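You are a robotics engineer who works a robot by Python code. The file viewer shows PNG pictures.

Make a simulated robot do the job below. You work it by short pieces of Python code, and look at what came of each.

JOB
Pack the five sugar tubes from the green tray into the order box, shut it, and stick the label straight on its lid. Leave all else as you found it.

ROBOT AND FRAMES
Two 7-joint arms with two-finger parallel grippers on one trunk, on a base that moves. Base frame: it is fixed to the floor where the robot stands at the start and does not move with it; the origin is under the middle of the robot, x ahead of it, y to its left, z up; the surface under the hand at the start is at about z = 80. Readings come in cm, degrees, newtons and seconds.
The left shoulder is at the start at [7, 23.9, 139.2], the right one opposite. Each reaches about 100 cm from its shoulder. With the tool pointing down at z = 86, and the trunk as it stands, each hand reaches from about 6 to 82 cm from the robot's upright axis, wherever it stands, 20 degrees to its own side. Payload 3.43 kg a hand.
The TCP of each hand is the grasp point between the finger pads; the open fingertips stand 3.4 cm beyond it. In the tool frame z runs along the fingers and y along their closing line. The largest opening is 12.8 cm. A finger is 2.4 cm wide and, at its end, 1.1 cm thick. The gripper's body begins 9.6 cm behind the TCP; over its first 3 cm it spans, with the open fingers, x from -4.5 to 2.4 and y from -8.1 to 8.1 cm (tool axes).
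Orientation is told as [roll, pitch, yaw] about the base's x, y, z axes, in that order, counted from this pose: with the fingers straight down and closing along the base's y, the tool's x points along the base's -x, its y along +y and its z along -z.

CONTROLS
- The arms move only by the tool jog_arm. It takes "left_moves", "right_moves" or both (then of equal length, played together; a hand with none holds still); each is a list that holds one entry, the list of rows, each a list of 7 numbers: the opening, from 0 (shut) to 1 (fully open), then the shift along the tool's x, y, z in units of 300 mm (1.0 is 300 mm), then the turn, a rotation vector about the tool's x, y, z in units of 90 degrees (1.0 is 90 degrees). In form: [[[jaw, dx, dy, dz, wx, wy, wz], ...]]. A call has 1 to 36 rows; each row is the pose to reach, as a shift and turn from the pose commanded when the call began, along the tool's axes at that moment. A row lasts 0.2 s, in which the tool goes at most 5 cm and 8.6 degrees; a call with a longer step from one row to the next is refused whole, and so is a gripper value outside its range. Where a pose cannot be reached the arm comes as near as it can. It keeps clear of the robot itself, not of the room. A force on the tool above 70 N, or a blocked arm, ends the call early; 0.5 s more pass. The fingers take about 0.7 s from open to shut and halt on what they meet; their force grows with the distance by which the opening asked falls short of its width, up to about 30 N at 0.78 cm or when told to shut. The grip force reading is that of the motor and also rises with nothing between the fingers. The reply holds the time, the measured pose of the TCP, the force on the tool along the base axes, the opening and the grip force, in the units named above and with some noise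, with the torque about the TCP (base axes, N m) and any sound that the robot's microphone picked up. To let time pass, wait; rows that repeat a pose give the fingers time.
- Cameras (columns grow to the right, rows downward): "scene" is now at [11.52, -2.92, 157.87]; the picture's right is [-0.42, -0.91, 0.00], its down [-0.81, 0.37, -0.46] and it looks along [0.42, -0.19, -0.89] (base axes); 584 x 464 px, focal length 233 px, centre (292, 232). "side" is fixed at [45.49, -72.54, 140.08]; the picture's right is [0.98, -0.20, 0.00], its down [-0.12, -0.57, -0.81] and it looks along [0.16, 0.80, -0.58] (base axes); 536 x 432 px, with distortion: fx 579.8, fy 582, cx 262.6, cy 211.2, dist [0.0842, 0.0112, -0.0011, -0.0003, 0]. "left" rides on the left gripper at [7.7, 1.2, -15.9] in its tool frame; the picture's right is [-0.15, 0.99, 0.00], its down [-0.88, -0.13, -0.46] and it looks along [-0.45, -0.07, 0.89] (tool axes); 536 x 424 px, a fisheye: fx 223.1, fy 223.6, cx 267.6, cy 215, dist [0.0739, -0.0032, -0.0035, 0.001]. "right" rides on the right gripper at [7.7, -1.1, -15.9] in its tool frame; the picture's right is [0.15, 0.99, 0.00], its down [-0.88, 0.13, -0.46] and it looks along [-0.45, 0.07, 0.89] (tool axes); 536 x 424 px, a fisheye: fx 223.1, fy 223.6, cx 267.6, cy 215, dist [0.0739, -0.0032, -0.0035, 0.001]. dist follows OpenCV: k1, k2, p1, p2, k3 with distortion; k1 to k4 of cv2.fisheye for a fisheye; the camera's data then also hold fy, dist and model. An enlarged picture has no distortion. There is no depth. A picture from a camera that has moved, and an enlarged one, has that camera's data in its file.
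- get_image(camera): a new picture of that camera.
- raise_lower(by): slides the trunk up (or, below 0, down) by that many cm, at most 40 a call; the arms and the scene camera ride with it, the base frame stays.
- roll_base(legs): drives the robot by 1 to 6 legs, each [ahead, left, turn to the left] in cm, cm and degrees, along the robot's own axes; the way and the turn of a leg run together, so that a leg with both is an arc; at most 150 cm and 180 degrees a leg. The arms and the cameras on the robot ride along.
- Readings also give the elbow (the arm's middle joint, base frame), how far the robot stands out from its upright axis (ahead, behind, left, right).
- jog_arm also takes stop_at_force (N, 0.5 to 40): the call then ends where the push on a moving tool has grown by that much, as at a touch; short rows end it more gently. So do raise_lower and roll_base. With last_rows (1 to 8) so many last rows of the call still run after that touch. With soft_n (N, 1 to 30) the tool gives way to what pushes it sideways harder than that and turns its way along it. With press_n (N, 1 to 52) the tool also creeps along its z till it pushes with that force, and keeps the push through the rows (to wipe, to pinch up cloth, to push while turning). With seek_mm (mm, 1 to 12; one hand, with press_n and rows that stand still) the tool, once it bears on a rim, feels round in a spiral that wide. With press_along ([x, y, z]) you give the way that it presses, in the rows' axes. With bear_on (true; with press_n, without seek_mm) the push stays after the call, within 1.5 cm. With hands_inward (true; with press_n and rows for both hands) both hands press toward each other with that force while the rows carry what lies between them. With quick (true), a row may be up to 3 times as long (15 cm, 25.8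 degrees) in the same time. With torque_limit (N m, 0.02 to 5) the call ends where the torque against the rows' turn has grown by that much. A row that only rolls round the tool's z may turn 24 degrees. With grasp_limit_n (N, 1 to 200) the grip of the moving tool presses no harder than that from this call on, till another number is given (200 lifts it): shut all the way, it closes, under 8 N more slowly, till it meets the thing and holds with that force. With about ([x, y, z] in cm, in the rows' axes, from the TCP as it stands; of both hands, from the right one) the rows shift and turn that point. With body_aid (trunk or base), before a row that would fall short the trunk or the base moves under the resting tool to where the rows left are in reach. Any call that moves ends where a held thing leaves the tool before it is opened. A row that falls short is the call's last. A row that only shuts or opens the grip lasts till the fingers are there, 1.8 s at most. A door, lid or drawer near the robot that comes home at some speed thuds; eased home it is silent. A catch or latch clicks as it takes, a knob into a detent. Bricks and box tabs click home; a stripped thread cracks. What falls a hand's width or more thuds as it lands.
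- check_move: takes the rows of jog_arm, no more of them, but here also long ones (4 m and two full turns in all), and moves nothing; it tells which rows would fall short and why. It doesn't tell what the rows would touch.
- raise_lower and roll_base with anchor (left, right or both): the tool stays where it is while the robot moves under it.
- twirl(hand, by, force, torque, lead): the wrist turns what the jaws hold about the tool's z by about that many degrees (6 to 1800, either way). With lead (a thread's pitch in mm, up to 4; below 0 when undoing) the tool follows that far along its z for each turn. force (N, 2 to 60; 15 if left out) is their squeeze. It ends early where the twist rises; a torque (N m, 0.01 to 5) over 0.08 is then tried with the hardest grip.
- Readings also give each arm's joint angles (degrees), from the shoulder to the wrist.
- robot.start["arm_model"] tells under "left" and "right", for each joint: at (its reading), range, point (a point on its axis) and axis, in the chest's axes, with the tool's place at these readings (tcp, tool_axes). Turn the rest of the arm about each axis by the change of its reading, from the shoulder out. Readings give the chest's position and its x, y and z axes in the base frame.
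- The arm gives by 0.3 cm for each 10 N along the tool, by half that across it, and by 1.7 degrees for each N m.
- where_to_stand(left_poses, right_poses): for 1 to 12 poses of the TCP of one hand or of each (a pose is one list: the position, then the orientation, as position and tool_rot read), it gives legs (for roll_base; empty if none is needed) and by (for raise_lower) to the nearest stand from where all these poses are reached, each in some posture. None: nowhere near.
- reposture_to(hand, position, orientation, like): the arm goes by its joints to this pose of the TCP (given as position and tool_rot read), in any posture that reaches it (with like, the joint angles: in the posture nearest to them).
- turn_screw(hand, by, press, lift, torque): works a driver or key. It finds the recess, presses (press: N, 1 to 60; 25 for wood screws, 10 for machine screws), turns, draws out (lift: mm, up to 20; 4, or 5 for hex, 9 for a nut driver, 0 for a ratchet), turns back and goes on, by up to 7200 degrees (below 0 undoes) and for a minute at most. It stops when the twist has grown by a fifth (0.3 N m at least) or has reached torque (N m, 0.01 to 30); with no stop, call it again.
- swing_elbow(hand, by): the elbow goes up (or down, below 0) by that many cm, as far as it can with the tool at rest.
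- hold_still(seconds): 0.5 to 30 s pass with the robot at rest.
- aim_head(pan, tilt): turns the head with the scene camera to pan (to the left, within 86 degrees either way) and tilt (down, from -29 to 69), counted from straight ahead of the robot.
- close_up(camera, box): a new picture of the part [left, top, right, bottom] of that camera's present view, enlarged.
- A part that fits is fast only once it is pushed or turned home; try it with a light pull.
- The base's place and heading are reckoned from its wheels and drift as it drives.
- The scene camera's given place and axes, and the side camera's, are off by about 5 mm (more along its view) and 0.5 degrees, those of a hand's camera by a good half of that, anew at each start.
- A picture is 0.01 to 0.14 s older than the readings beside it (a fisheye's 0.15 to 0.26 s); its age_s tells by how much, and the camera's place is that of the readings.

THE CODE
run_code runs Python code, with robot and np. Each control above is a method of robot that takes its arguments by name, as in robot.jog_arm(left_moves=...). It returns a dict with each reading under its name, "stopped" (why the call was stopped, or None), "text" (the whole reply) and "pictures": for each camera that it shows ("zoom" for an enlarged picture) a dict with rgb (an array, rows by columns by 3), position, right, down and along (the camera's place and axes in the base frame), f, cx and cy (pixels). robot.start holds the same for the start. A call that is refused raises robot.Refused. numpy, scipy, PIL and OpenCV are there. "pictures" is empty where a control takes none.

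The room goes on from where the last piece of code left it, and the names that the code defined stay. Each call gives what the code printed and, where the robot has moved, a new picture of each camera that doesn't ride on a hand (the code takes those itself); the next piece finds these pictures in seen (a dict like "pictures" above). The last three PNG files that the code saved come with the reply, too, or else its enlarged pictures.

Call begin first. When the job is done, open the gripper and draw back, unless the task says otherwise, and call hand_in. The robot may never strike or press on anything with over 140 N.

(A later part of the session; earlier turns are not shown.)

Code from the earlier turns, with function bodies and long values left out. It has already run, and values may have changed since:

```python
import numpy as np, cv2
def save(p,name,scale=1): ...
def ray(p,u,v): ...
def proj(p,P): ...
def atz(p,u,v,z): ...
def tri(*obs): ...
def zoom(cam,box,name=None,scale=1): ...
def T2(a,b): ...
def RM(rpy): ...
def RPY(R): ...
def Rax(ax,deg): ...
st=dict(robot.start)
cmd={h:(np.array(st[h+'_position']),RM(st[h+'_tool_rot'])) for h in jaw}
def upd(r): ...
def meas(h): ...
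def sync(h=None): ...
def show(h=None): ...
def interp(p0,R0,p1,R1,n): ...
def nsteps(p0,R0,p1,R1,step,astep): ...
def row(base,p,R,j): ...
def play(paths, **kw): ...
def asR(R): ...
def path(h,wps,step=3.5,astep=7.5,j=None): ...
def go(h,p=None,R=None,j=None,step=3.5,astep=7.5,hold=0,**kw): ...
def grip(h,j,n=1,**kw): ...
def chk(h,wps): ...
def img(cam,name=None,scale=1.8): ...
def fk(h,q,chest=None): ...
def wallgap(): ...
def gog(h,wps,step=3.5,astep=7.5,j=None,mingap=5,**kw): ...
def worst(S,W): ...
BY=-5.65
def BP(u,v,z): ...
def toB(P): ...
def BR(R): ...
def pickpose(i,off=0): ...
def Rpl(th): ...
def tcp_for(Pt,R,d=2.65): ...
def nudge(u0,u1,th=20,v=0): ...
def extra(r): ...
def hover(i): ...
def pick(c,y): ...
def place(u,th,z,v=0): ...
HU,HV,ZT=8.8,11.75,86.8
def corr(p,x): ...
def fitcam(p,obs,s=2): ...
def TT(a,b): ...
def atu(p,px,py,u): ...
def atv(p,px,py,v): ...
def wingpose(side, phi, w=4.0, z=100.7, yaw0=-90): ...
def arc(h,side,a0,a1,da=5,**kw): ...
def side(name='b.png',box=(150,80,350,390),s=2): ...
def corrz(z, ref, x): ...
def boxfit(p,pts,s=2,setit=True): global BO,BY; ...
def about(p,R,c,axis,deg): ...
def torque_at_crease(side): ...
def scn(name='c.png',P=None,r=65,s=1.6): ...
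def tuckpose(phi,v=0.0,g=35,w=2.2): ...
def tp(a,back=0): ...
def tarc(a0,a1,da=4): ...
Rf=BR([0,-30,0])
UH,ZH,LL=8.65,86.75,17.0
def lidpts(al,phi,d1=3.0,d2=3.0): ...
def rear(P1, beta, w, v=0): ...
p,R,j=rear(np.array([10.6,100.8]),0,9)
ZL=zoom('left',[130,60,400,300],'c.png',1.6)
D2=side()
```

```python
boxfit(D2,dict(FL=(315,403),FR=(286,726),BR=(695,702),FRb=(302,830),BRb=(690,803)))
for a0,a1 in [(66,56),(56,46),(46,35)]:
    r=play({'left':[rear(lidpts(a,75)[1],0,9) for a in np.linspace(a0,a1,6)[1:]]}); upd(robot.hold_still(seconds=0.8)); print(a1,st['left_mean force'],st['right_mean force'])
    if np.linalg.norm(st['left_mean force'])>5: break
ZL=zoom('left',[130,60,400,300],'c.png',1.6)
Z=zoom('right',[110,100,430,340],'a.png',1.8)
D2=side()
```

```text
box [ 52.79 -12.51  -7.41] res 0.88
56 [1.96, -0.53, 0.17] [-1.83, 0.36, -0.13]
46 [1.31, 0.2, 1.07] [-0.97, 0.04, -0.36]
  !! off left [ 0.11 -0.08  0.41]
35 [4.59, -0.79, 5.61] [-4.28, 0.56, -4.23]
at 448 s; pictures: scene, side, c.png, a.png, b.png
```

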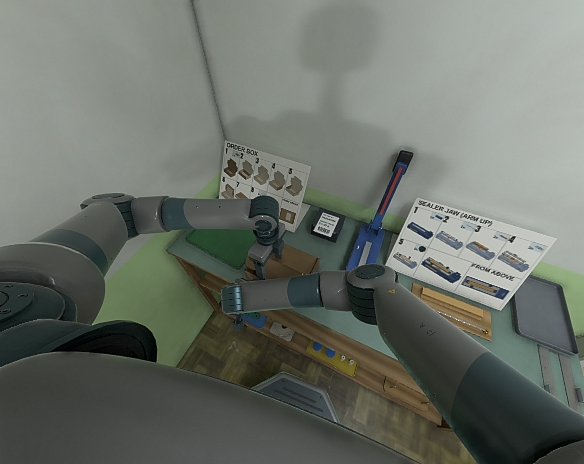

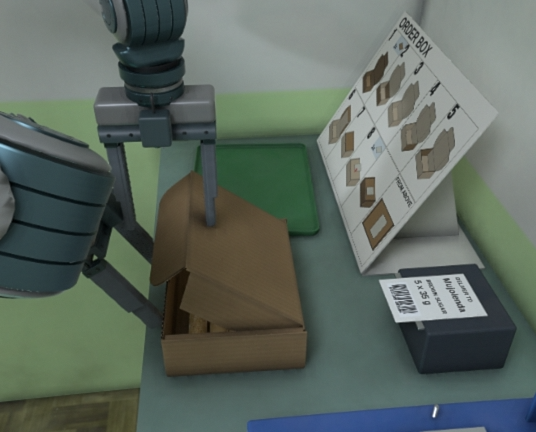

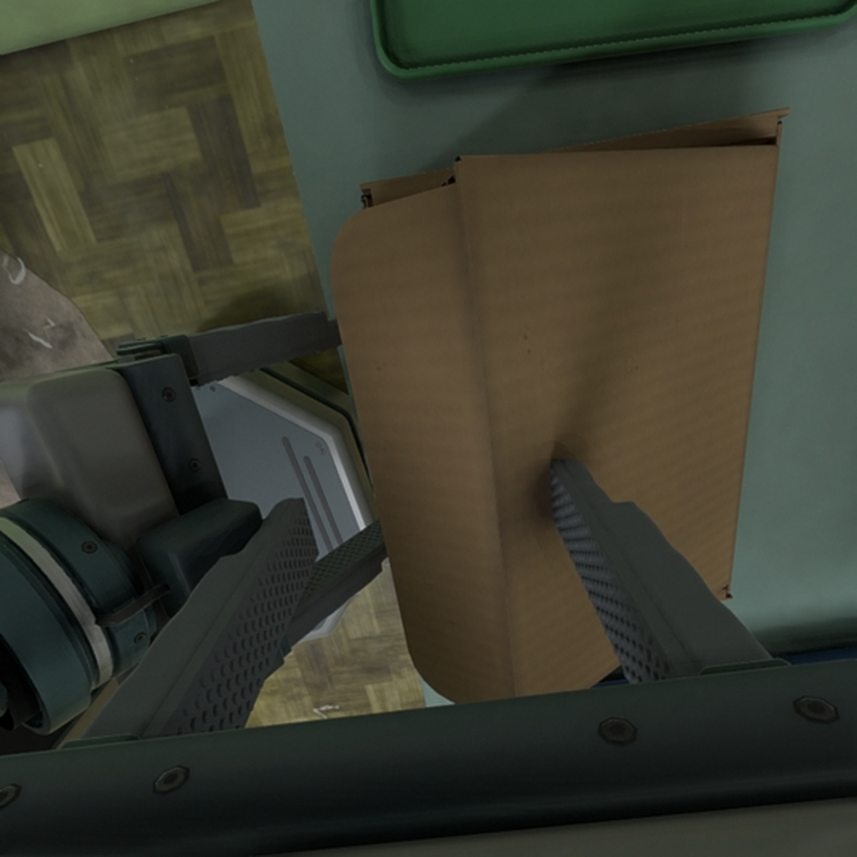

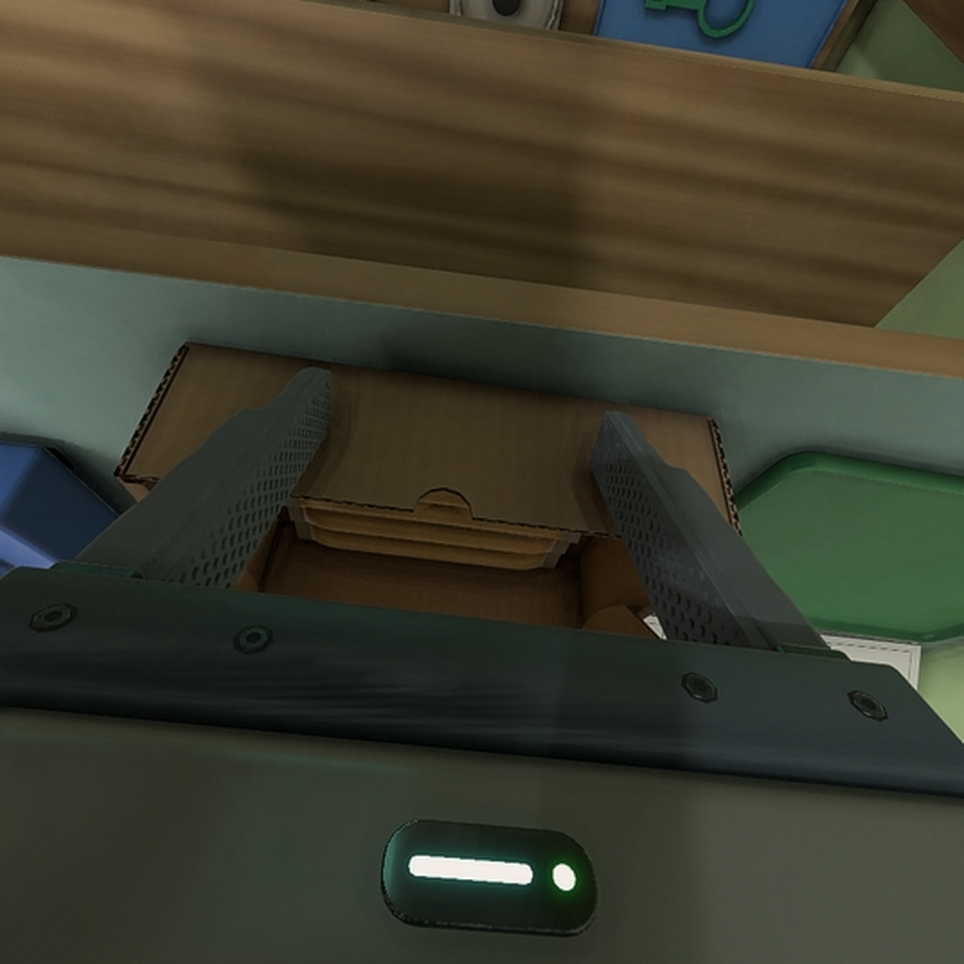

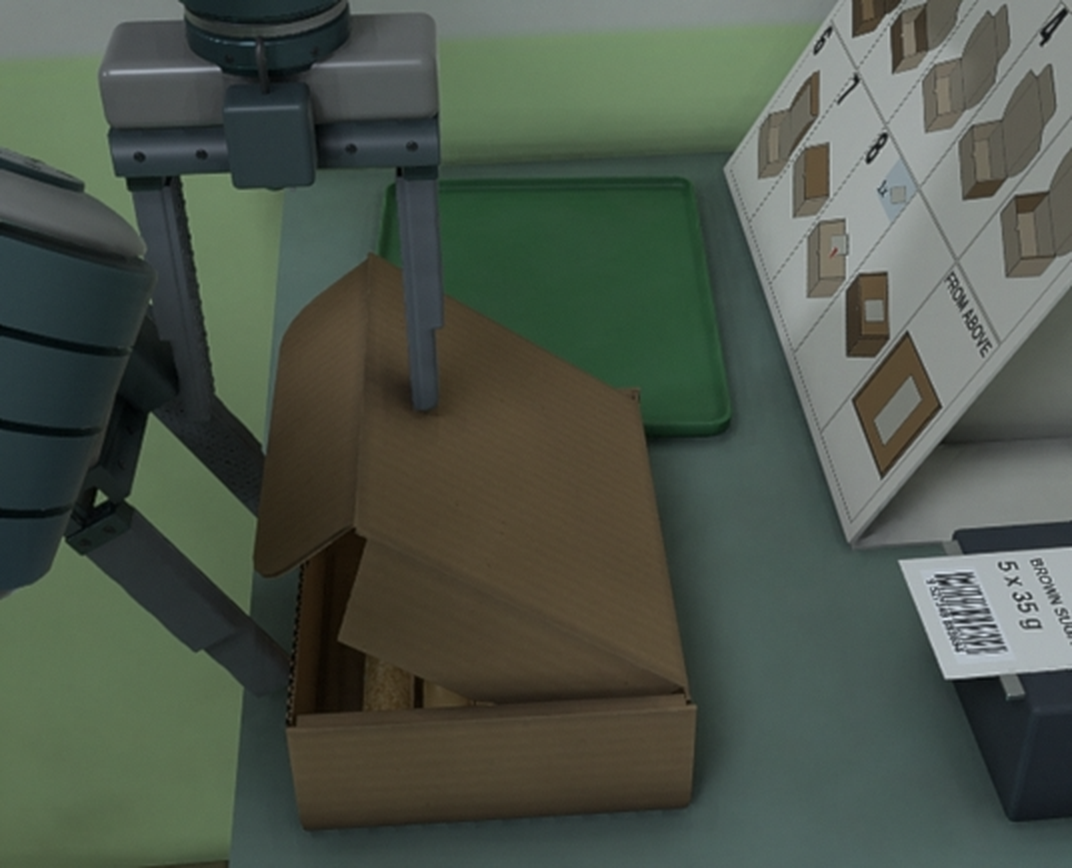

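```python
p,R=cmd['right']
go('right',p+Rax([0,0,1],BY)@np.array([-3,0,-0.3]),step=1); upd(robot.hold_still(seconds=0.8)); print(st['left_mean force'],st['right_mean force']); show('right')
Rb=BR([0,0,-180])
w=[(BP(-19,-10,88),BR([0,-25,0])),(BP(-16,-24,97),BR([0,-5,-20])),(BP(-6,-27,101),BR([0,0,-80])),(BP(8,-24,103),BR([0,0,-150]))]
chk('right',w)
gog('right',w,j=0.55,step=3); show('right'); print(st['right_elbow'])
chk('right',[(BP(12,-10,102),Rb),(BP(12,0,100),Rb),(BP(11,0,86),Rb)])
D2=side()
```

```text
>> None | right hand out of reach, approached as far as the arm can: row 2 (row 2: the arm would meet the robot's body; short by 1.0 cm and 0.0 degrees)
  !! off right [ 2.91 -0.16  0.01]
[1.83, -0.43, 2.18] [-1.45, 0.62, -1.01]
right p [41.22, -10.8, 85.94] r [0.1, -30.7, -7.6] F [-0.4, -0.7, -0.5] w 10.26 g 0.1 q [50.8, -18.9, -116.5, 74.0, -151.9, 85.9, -59.2]
every row is in reach
  !! off right [ 2.35 -0.44  0.31]
right p [59.98, -37.78, 103.31] r [-0.1, 0.7, -157.8] F [-0.8, 0.2, 0.3] w 7.06 g 0.1 q [57.4, 17.5, -68.6, 89.3, -121.9, 98.0, 41.2]
[41.73, -66.5, 123.72]
right hand would fall short: row 2, 3 (row 2: joint 2 at its end (1 is at the shoulder); short by 1.0 cm and 0.0 degrees; the last pose is in reach with the trunk moved by -15.0 cm; with body_aid the robot looks for a place from which the rows are in reach)
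at 455 s; pictures: scene, side, b.png
```

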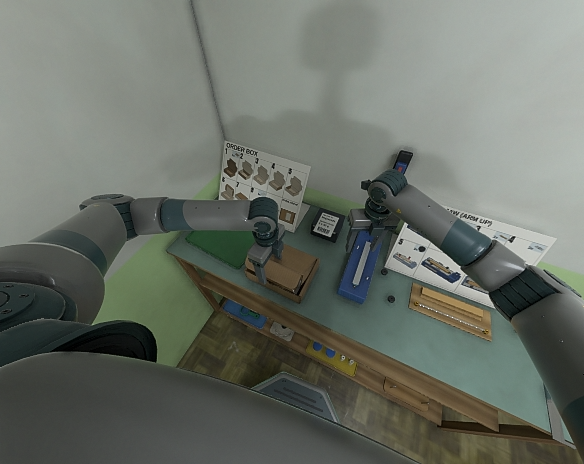

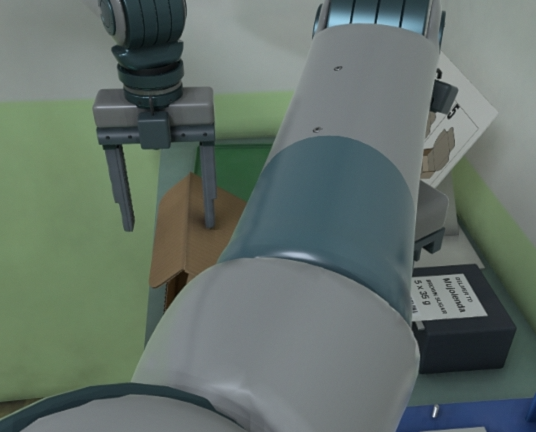

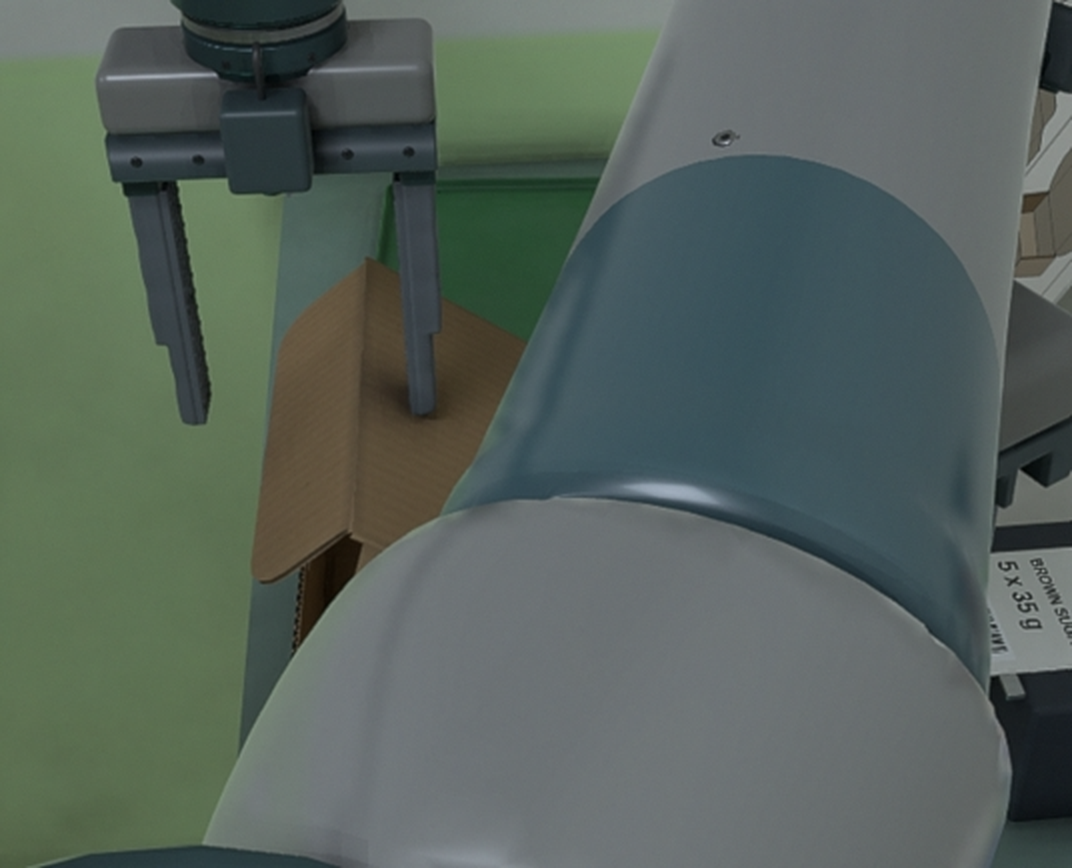

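```python
sync('right')
_play=play
def play(paths,**kw):
    r=_play(paths,**kw)
    if 'out of reach' in r['text']:
        for h in paths: sync(h)
        raise Exception('fell short')
    return r
for k in range(2):
    r=upd(robot.raise_lower(by=-7.5,anchor='both')); extra(r); show(); print(wallgap(),st['right_elbow'])
sync('right'); print(cmd['left'][0],meas('left')[0])
chk('right',[(BP(12,-10,102),Rb),(BP(12,0,98),Rb),(BP(11,0,86),Rb)])
chk('right',[(BP(12,-10,102),Rb),(BP(12,-1,98),Rb),(BP(11,-1,86),BR(Rax([1,0,0],12)@RM([0,0,-180])))])
```

```text
left p [45.52, -11.75, 98.46] r [0.1, -0.1, -97.3] F [0.7, -1.0, 0.2] w 9.04 g 0.0 q [54.6, 45.9, -72.2, 124.9, 65.0, -96.2, -23.5]
right p [60.14, -37.9, 103.32] r [-0.1, 0.9, -157.8] F [-1.3, 0.5, 0.0] w 7.06 g 0.0 q [62.1, 17.7, -65.2, 93.7, -117.2, 105.0, 44.0]
13.2484 [43.68, -67.0, 119.52]
left p [45.47, -11.73, 98.49] r [0.0, -0.1, -97.4] F [-0.1, -0.2, 0.1] w 9.04 g 0.6 q [61.0, 45.9, -67.7, 128.8, 74.4, -102.5, -20.1]
right p [60.07, -37.72, 103.25] r [-0.1, 0.9, -157.8] F [-0.7, -0.9, 0.1] w 7.06 g 0.0 q [67.3, 16.9, -61.6, 95.8, -111.9, 111.4, 46.6]
13.362399999999997 [45.16, -66.44, 115.56]
[ 45.62 -11.58  98.3 ] [ 45.47 -11.73  98.49]
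every row is in reach
every row is in reach
at 459 s; pictures: scene, side
```

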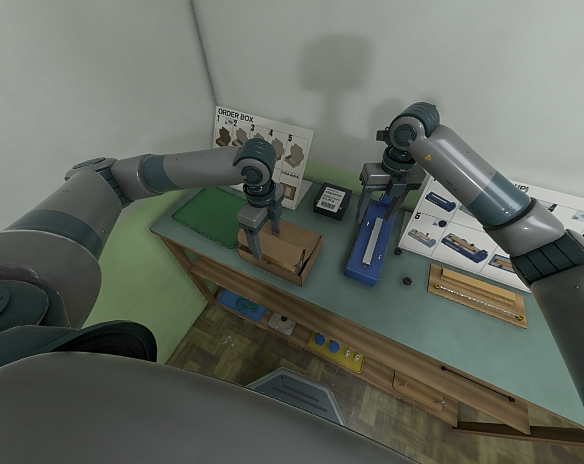

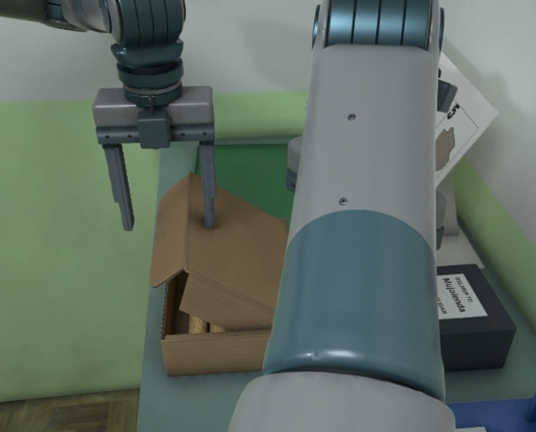

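```python
sync('left')
gog('right',[(BP(12,-10,100),Rb),(BP(12,0,95),Rb),(BP(11.5,0,91),Rb)],j=0.7,step=2.5); upd(robot.hold_still(seconds=0.5)); show('right'); print(st['right_elbow'])
Z=zoom('right',[110,80,430,340],'a.png',1.8)
ZL=zoom('left',[130,60,400,300],'c.png',1.6)
```

```text
right p [64.17, -14.18, 90.73] r [0.5, -0.1, 172.5] F [-0.1, 0.0, -0.5] w 8.94 g 0.0 q [71.5, -16.4, -81.4, 44.1, -112.4, 87.0, 67.2]
[44.38, -41.54, 117.73]
at 463 s; pictures: scene, side, a.png, c.png
```

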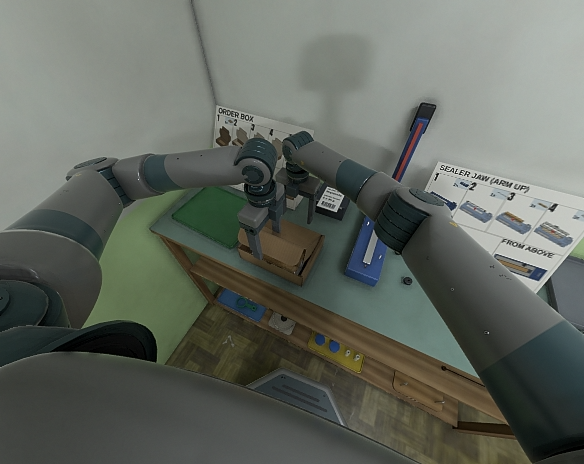

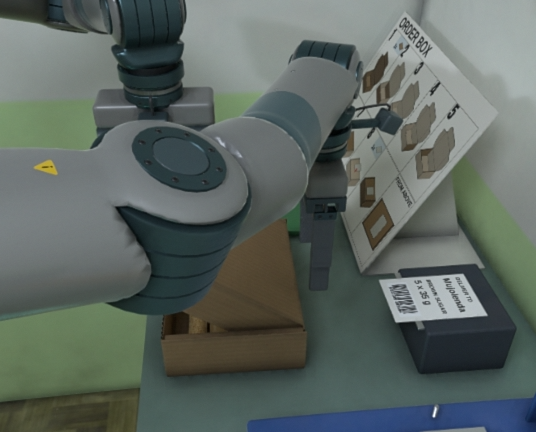

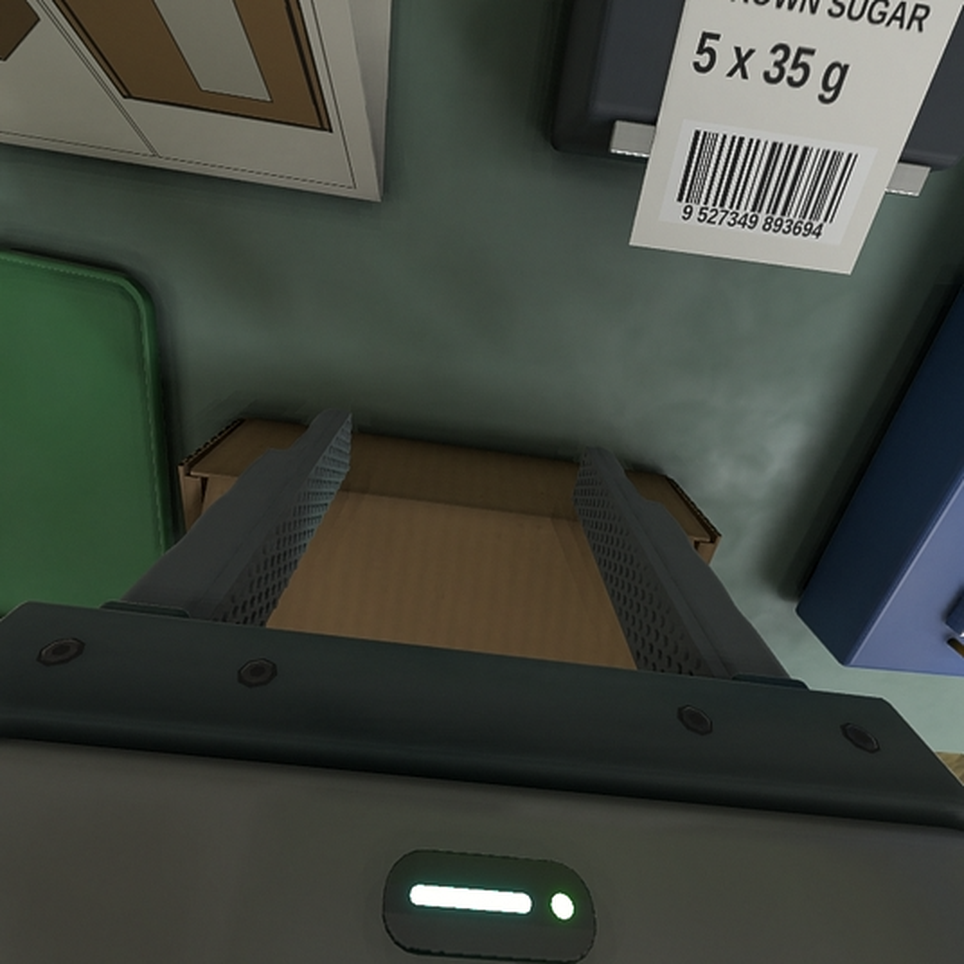

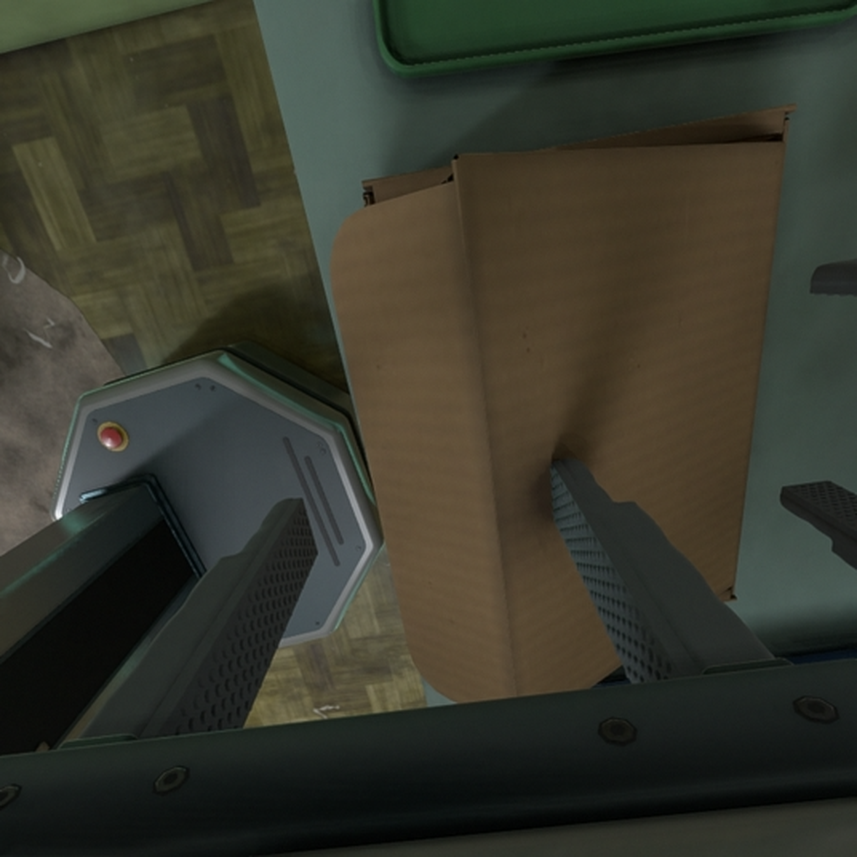

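```python
Zlab1=Z
print([toB(atz(Z,u/1.8,v/1.8,ZT)) for u,v in [(177,466),(721,537)]],[toB(atz(Z,u/1.8,v/1.8,80)) for u,v in [(243,419),(668,475)]])
print([toB(atz(ZL,u/1.6,v/1.6,ZT)) for u,v in [(361,181),(796,104),(736,600)]])
print('crease',atv(ZL,456/1.6,154/1.6,10.5),lidpts(35,75))
go('right',BP(10.6,0,86.6),step=1.2)
go('right',BP(10.15,0,86.6),step=0.3); upd(robot.hold_still(seconds=0.8)); show('right'); print(st['left_mean force'],st['right_mean force'],st['right_elbow'],toB(meas('right')[0]))
D2=side()
```

```text
[array([ 9.04, 12.  , 86.8 ]), array([  8.9 , -11.98,  86.8 ])] [array([ 8.85, 11.89, 80.  ]), array([  8.9 , -11.93,  80.  ])]
[array([-8.96, 11.41, 86.8 ]), array([ 8.74, 11.36, 86.8 ]), array([  8.67, -12.11,  86.8 ])]
crease [-5.28 10.5  94.88] (array([-5.28, 96.5 ]), array([-2.73, 94.9 ]), array([-7.67, 94.69]), array([-9.49, 92.97]))
right p [62.92, -13.96, 86.46] r [0.5, -0.1, 172.5] F [1.3, -0.2, 0.2] w 8.94 g 0.0 q [68.1, -16.6, -83.5, 43.6, -114.0, 83.7, 67.8]
[0.25, 0.16, 0.94] [1.49, -0.49, -0.07] [43.47, -41.36, 115.55] [10.23 -0.13 86.46]
at 466 s; pictures: scene, side, b.png
```

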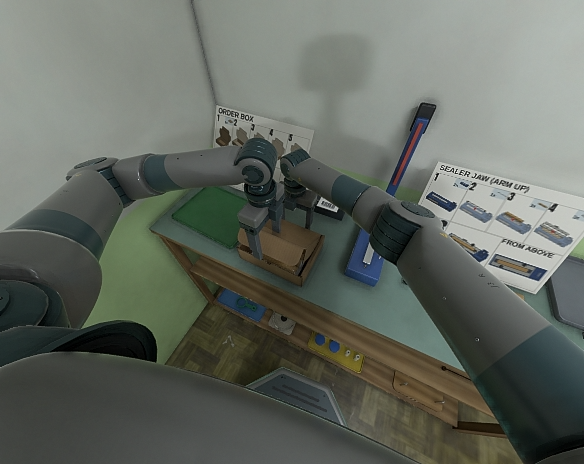

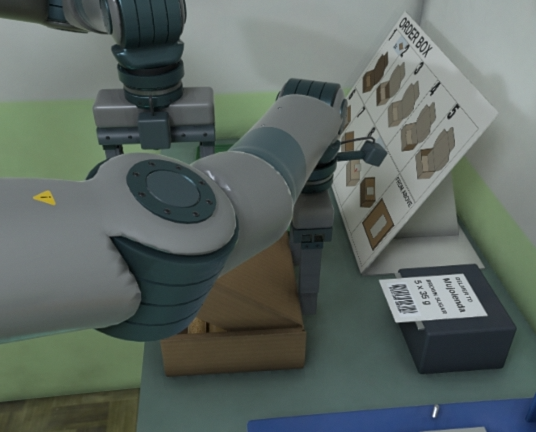

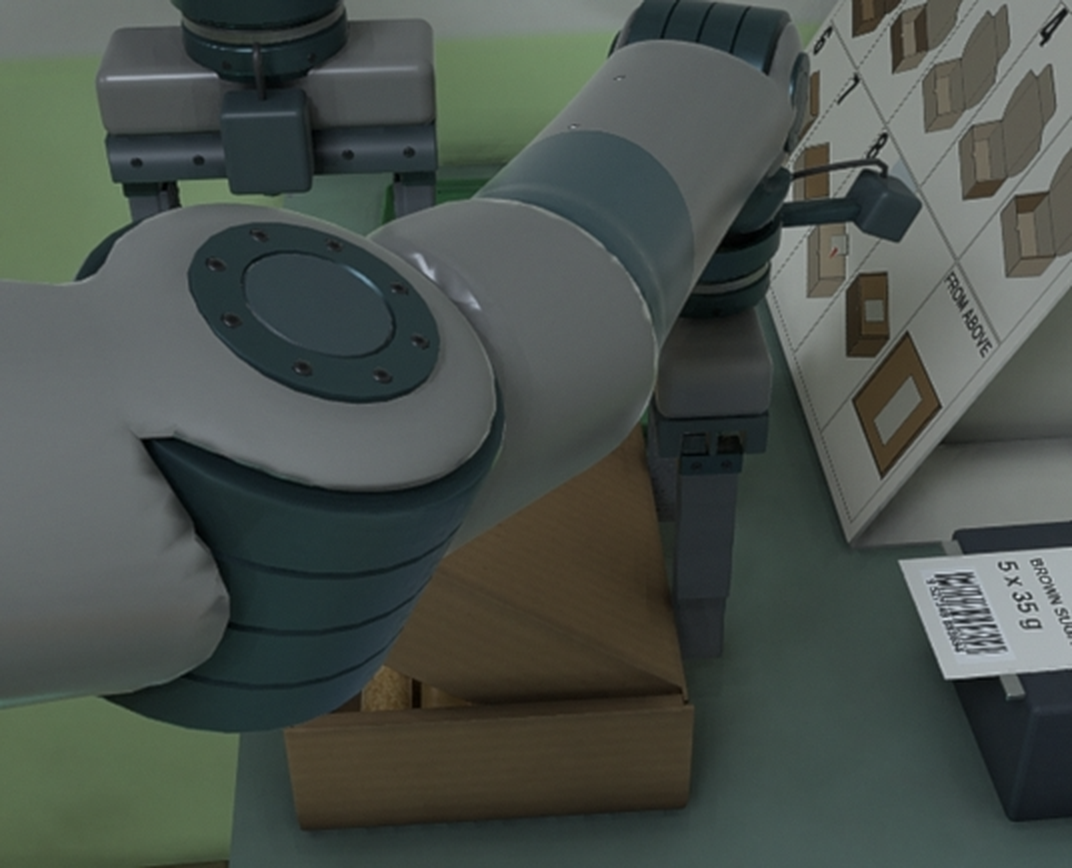

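```python
print('crease',atv(D2,350/2,531/2,-10.5),'tip',atv(D2,252/2,558/2,-8.2), lidpts(35,75))
def vee(al,phi,d=3.15,extra_close=0.0):
    C,P1,P2,T=lidpts(al,phi,d,d); e=P1-P2; w=np.linalg.norm(e); beta=np.degrees(np.arctan2(e[1],e[0]))
    p,R,j=rear(P1,beta,w); return p,R,j-extra_close/12.8
# close the front finger in on the flap, rear finger staying put
P1=lidpts(35,75)[1]
play({'left':[rear(P1,b,w) for b,w in zip(np.linspace(0,2.5,8),np.linspace(8.5,5.4,8))]},grasp_limit_n=25)
for al,phi,ec in [(32,85,0.05),(30,96,0.15),(28,107,0.2)]:
    p,R,j=vee(al,phi,extra_close=ec)
    play({'left':path('left',[(p,R,j)],step=0.5,astep=3)}); upd(robot.hold_still(seconds=0.8))
    print(al,phi,round(j*12.8,2),st['left_gripper_width'],st['left_grasp_force'],st['left_mean force'],st['right_mean force'],round(wallgap(),1))
ZL=zoom('left',[130,60,400,300],'a.png',1.6)
Zs2=scn(P=BP(-4,0,90),r=45,s=1.8)
```

```text
crease [ -5.37 -10.5   96.5 ] tip [-9.83 -8.2  93.33] (array([-5.28, 96.5 ]), array([-2.73, 94.9 ]), array([-7.67, 94.69]), array([-9.49, 92.97]))
32 85 4.8 4.82 0.3 [-1.41, -0.15, 1.29] [0.13, 0.4, 0.06] 12.4
30 96 4.29 4.29 1.6 [-3.01, 0.66, 2.2] [0.86, -0.16, 0.41] 11.4
28 107 3.79 3.85 1.3 [-3.99, 1.4, 2.18] [3.18, -0.36, -0.02] 11.0
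at 473 s; pictures: scene, side, a.png, c.png
```

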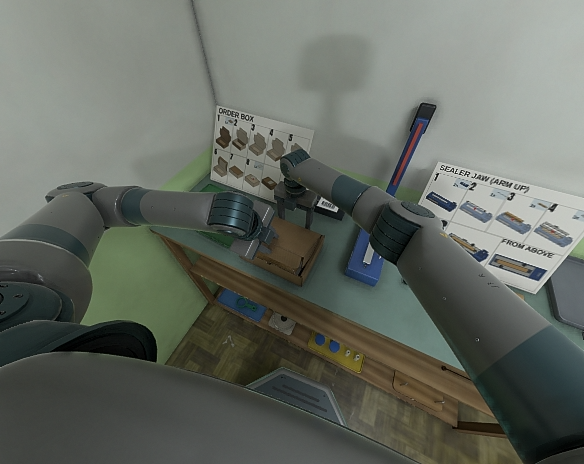

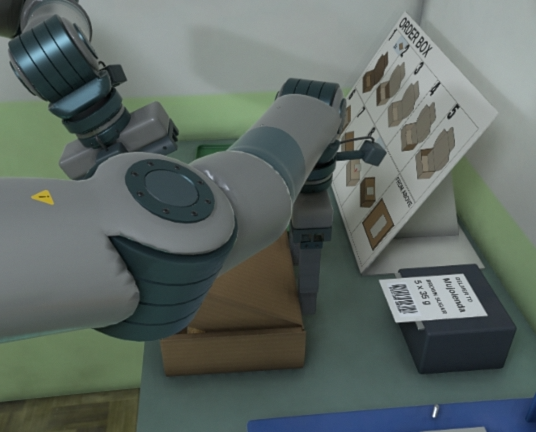

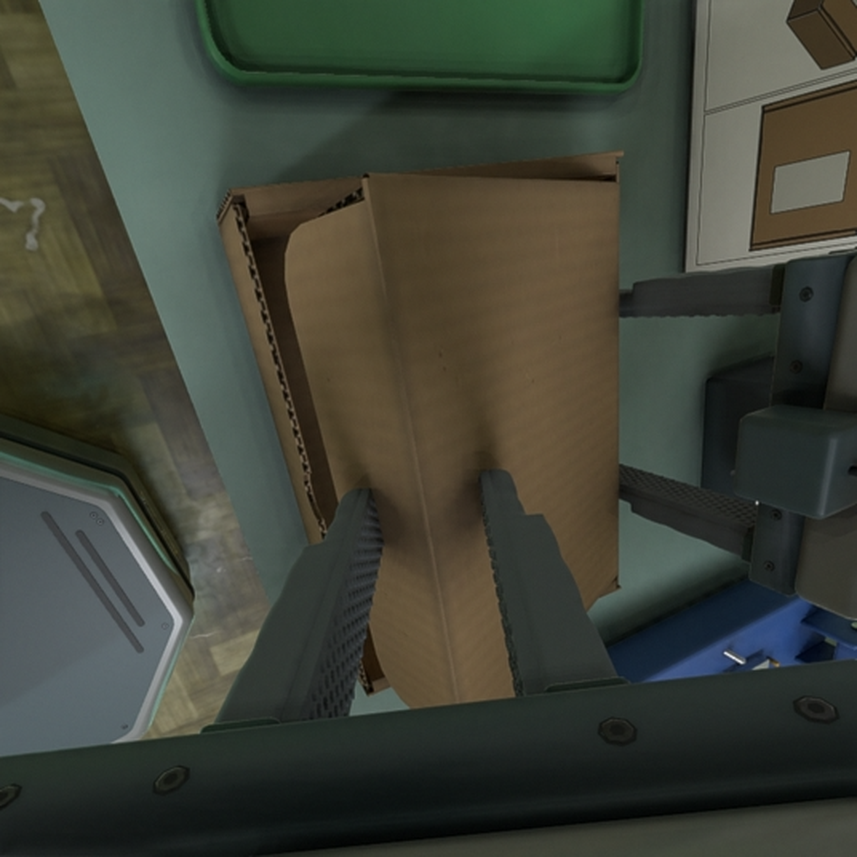

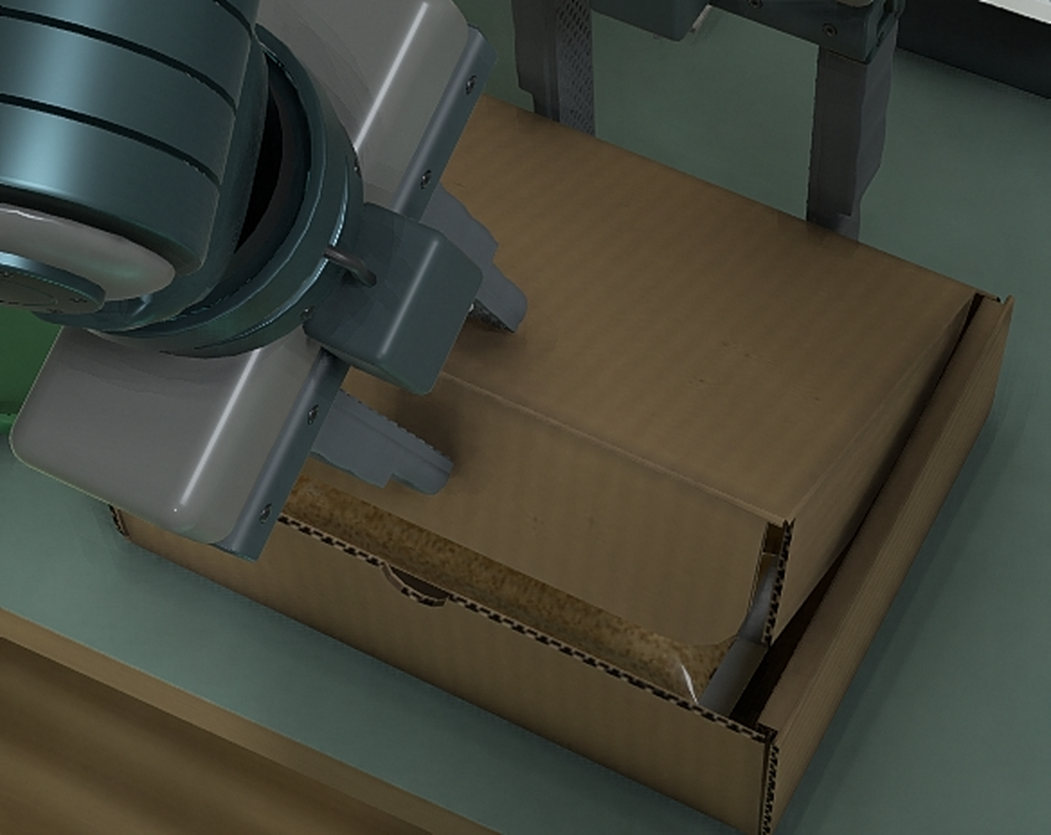

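```python
def vgo(a0,a1,phi=107,ec=0.2):
    n=int(np.ceil(abs(a1-a0)/0.8)); play({'left':[vee(a,phi,extra_close=ec) for a in np.linspace(a0,a1,n+1)[1:]]}); upd(robot.hold_still(seconds=0.8))
    print(a1,phi,st['left_gripper_width'],st['left_grasp_force'],st['left_mean force'],st['right_mean force'],round(wallgap(),1),lidpts(a1,phi)[3])
vgo(28,21.5)
ZL=zoom('left',[160,80,320,260],'a.png',1.8)
Zs2=scn(P=BP(-6,-3,88),r=35,s=1.8)
```

```text
21.5 107 3.87 1.7 [-3.2, 1.02, 1.98] [2.67, -0.26, -0.01] 10.3 [-7.6 87.5]
at 476 s; pictures: scene, side, a.png, c.png
```

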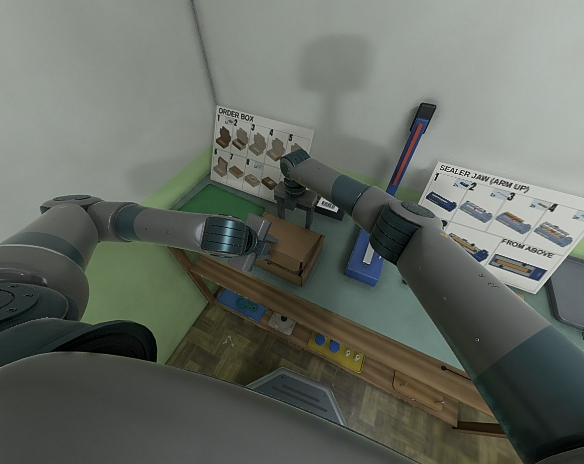

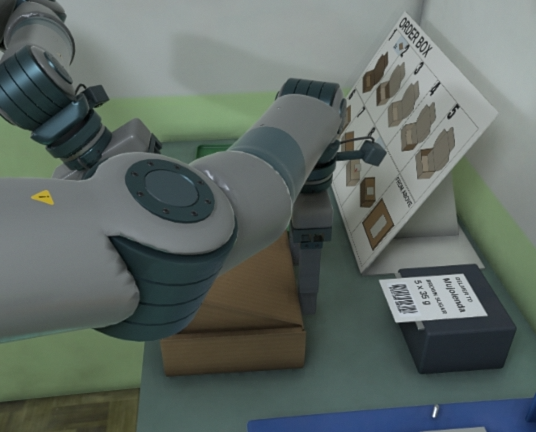

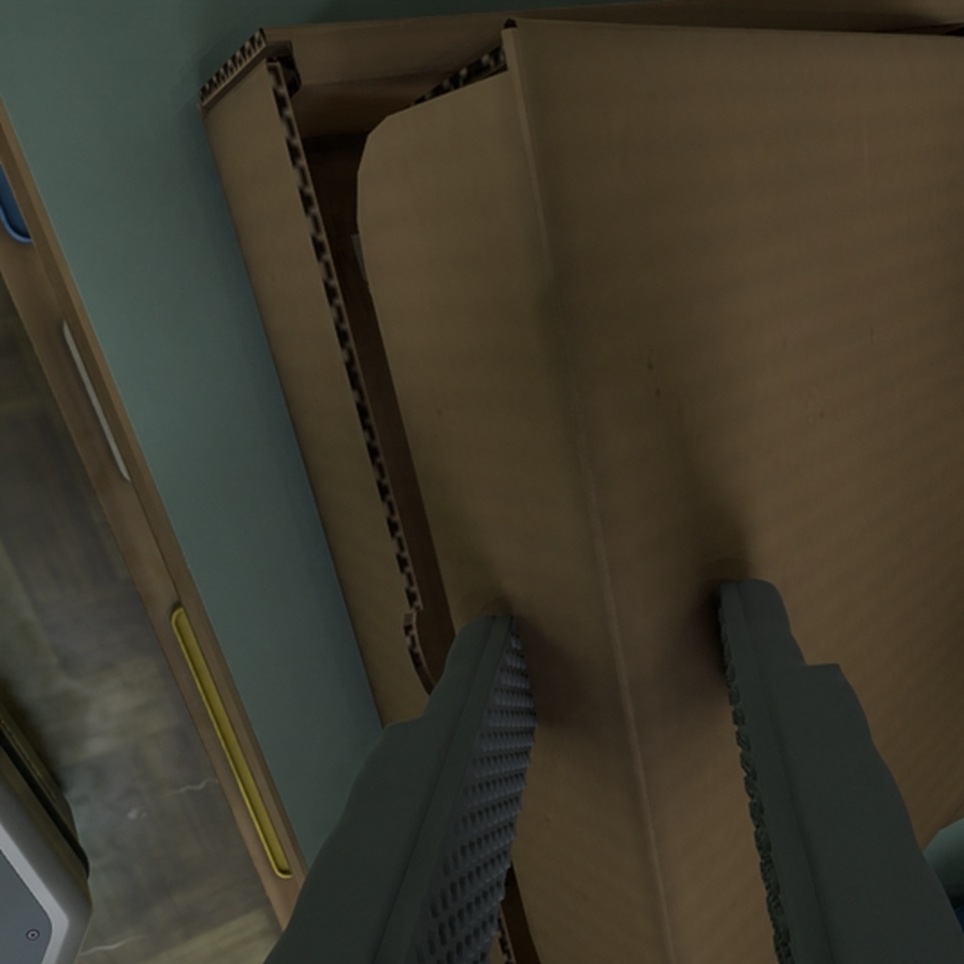

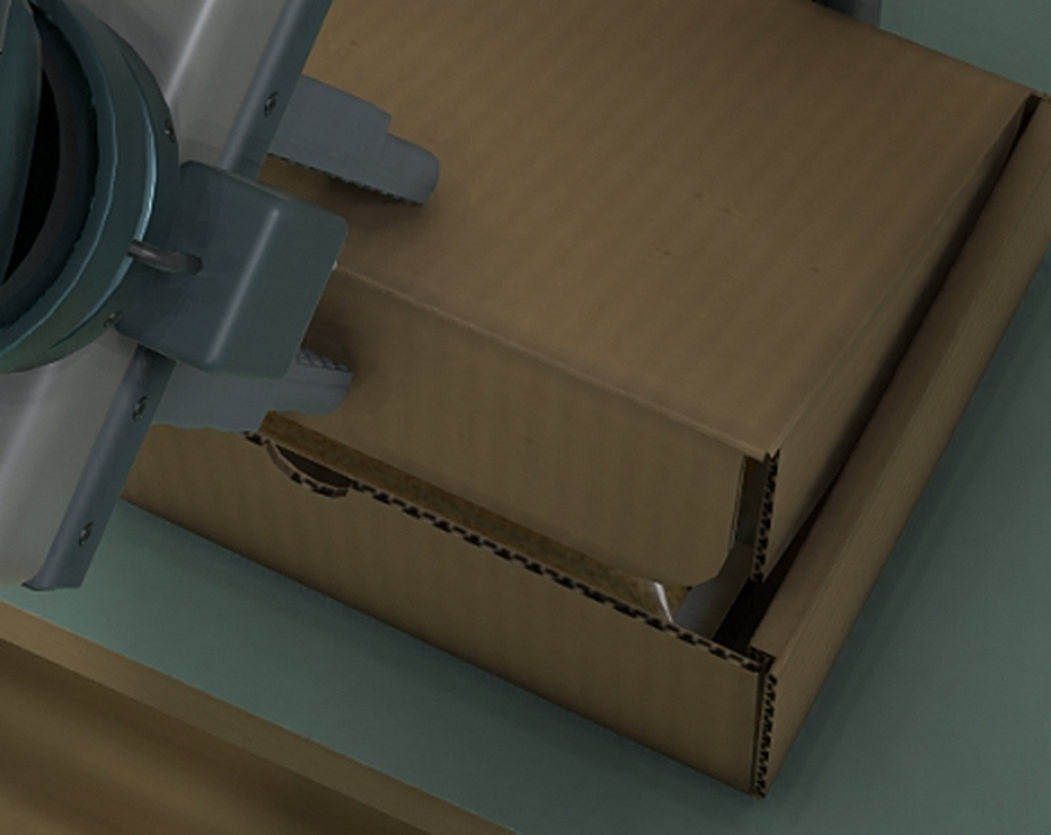

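```python
vgo(21.5,18.5)
if st['left_mean force'][2]<5: vgo(18.5,15)
ZL=zoom('left',[160,80,320,260],'a.png',1.8)
Zs2=scn(P=BP(-6,-3,88),r=35,s=1.8)
```

```text
18.5 107 3.84 2.1 [-4.04, 0.85, 1.64] [3.02, -0.27, 0.09] 10.2 [-7.62 86.65]
15 107 3.84 1.8 [-2.83, 1.71, 1.12] [3.24, -0.38, -0.01] 10.0 [-7.58 85.65]
at 481 s; pictures: scene, side, a.png, c.png
```

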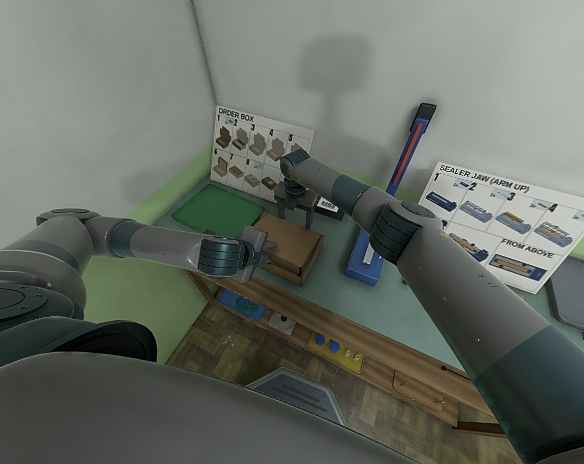

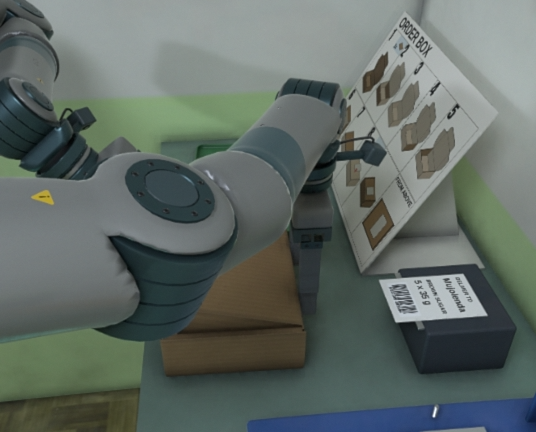

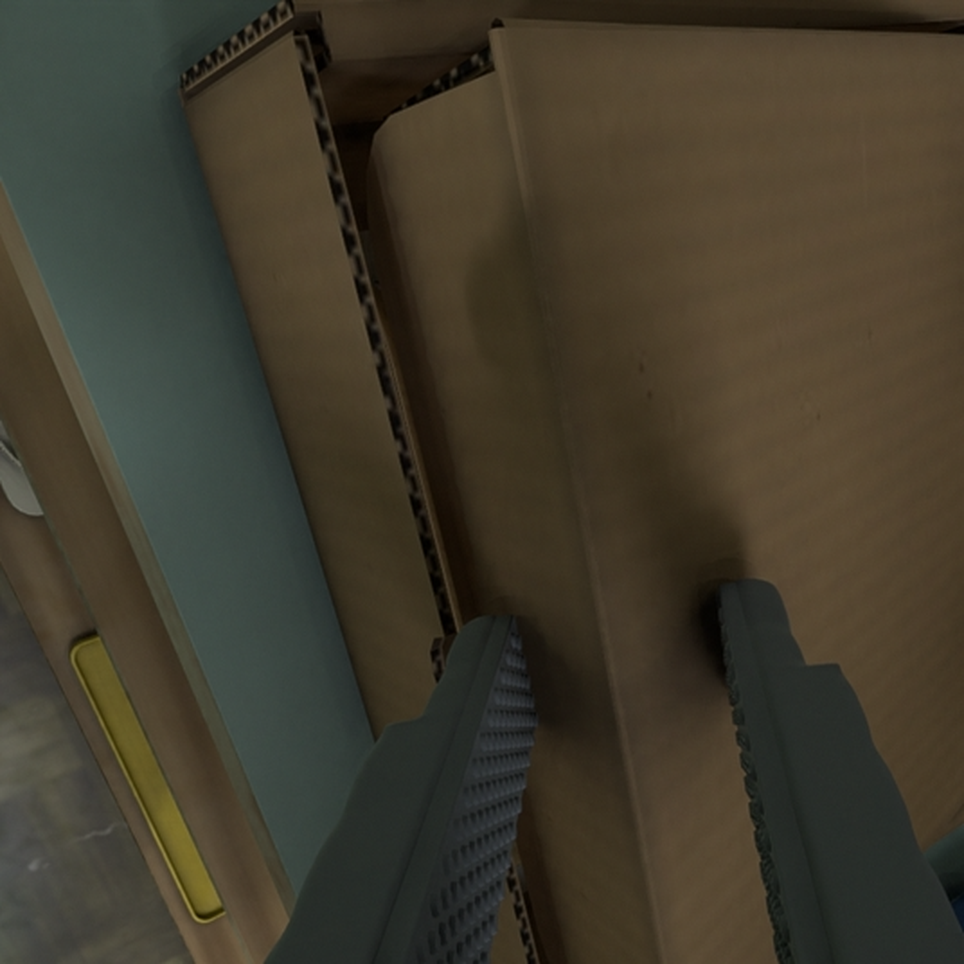

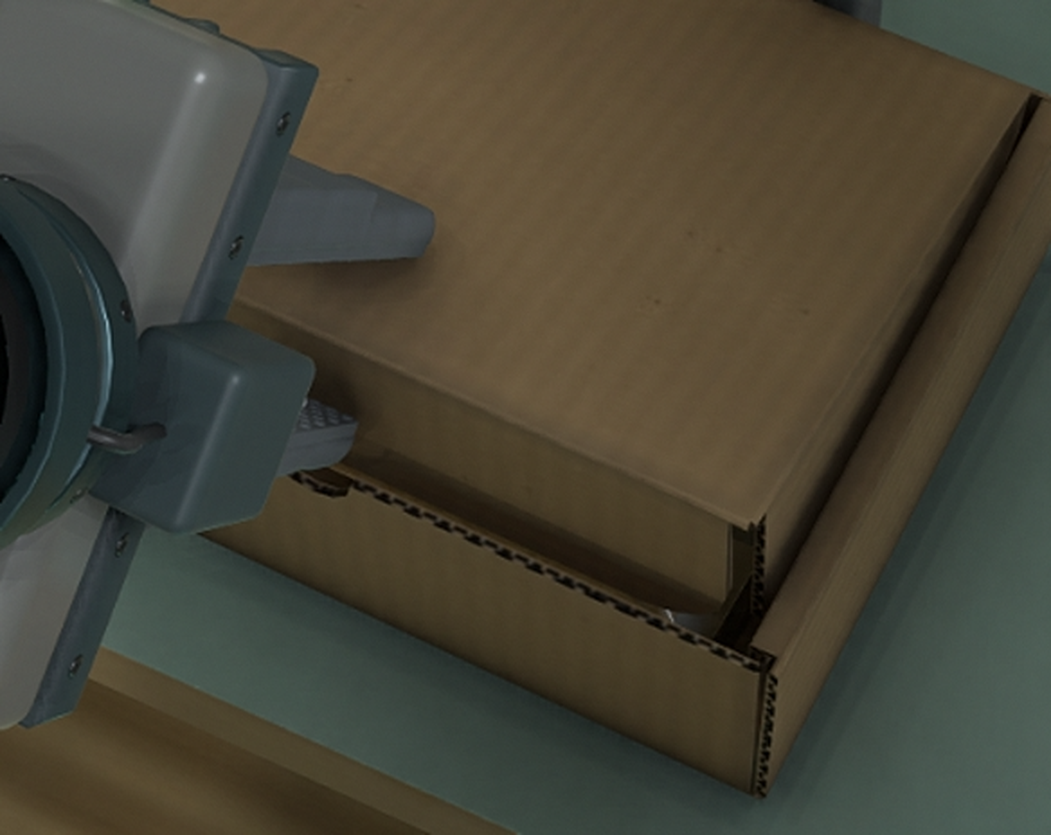

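```python
vgo(15,14)
C,P1,P2,T=lidpts(14,107,3.15,3.15)
rows=[]
for du in np.linspace(0.3,4.0,10):
    Q=P2+np.array([-du,0.1+0.25*du]); e=P1-Q; rows.append(rear(P1,np.degrees(np.arctan2(e[1],e[0])),np.linalg.norm(e)))
play({'left':path('left',rows,step=1,astep=4)}); upd(robot.hold_still(seconds=0.8)); print(st['left_mean force'],st['right_mean force'],st['left_gripper_width'],st['left_tool_rot'])
ZL=zoom('left',[130,60,400,300],'a.png',1.8)
Zs2=scn(P=BP(-6,-3,88),r=35,s=1.8)
```

```text
14 107 3.84 2.2 [-2.45, 1.12, 1.18] [3.21, -0.53, 0.0] 10.1 [-7.56 85.37]
[0.5, -0.52, 0.89] [0.09, -0.1, -0.1] 7.25 [11.7, -0.1, -97.5]
at 486 s; pictures: scene, side, a.png, c.png
```

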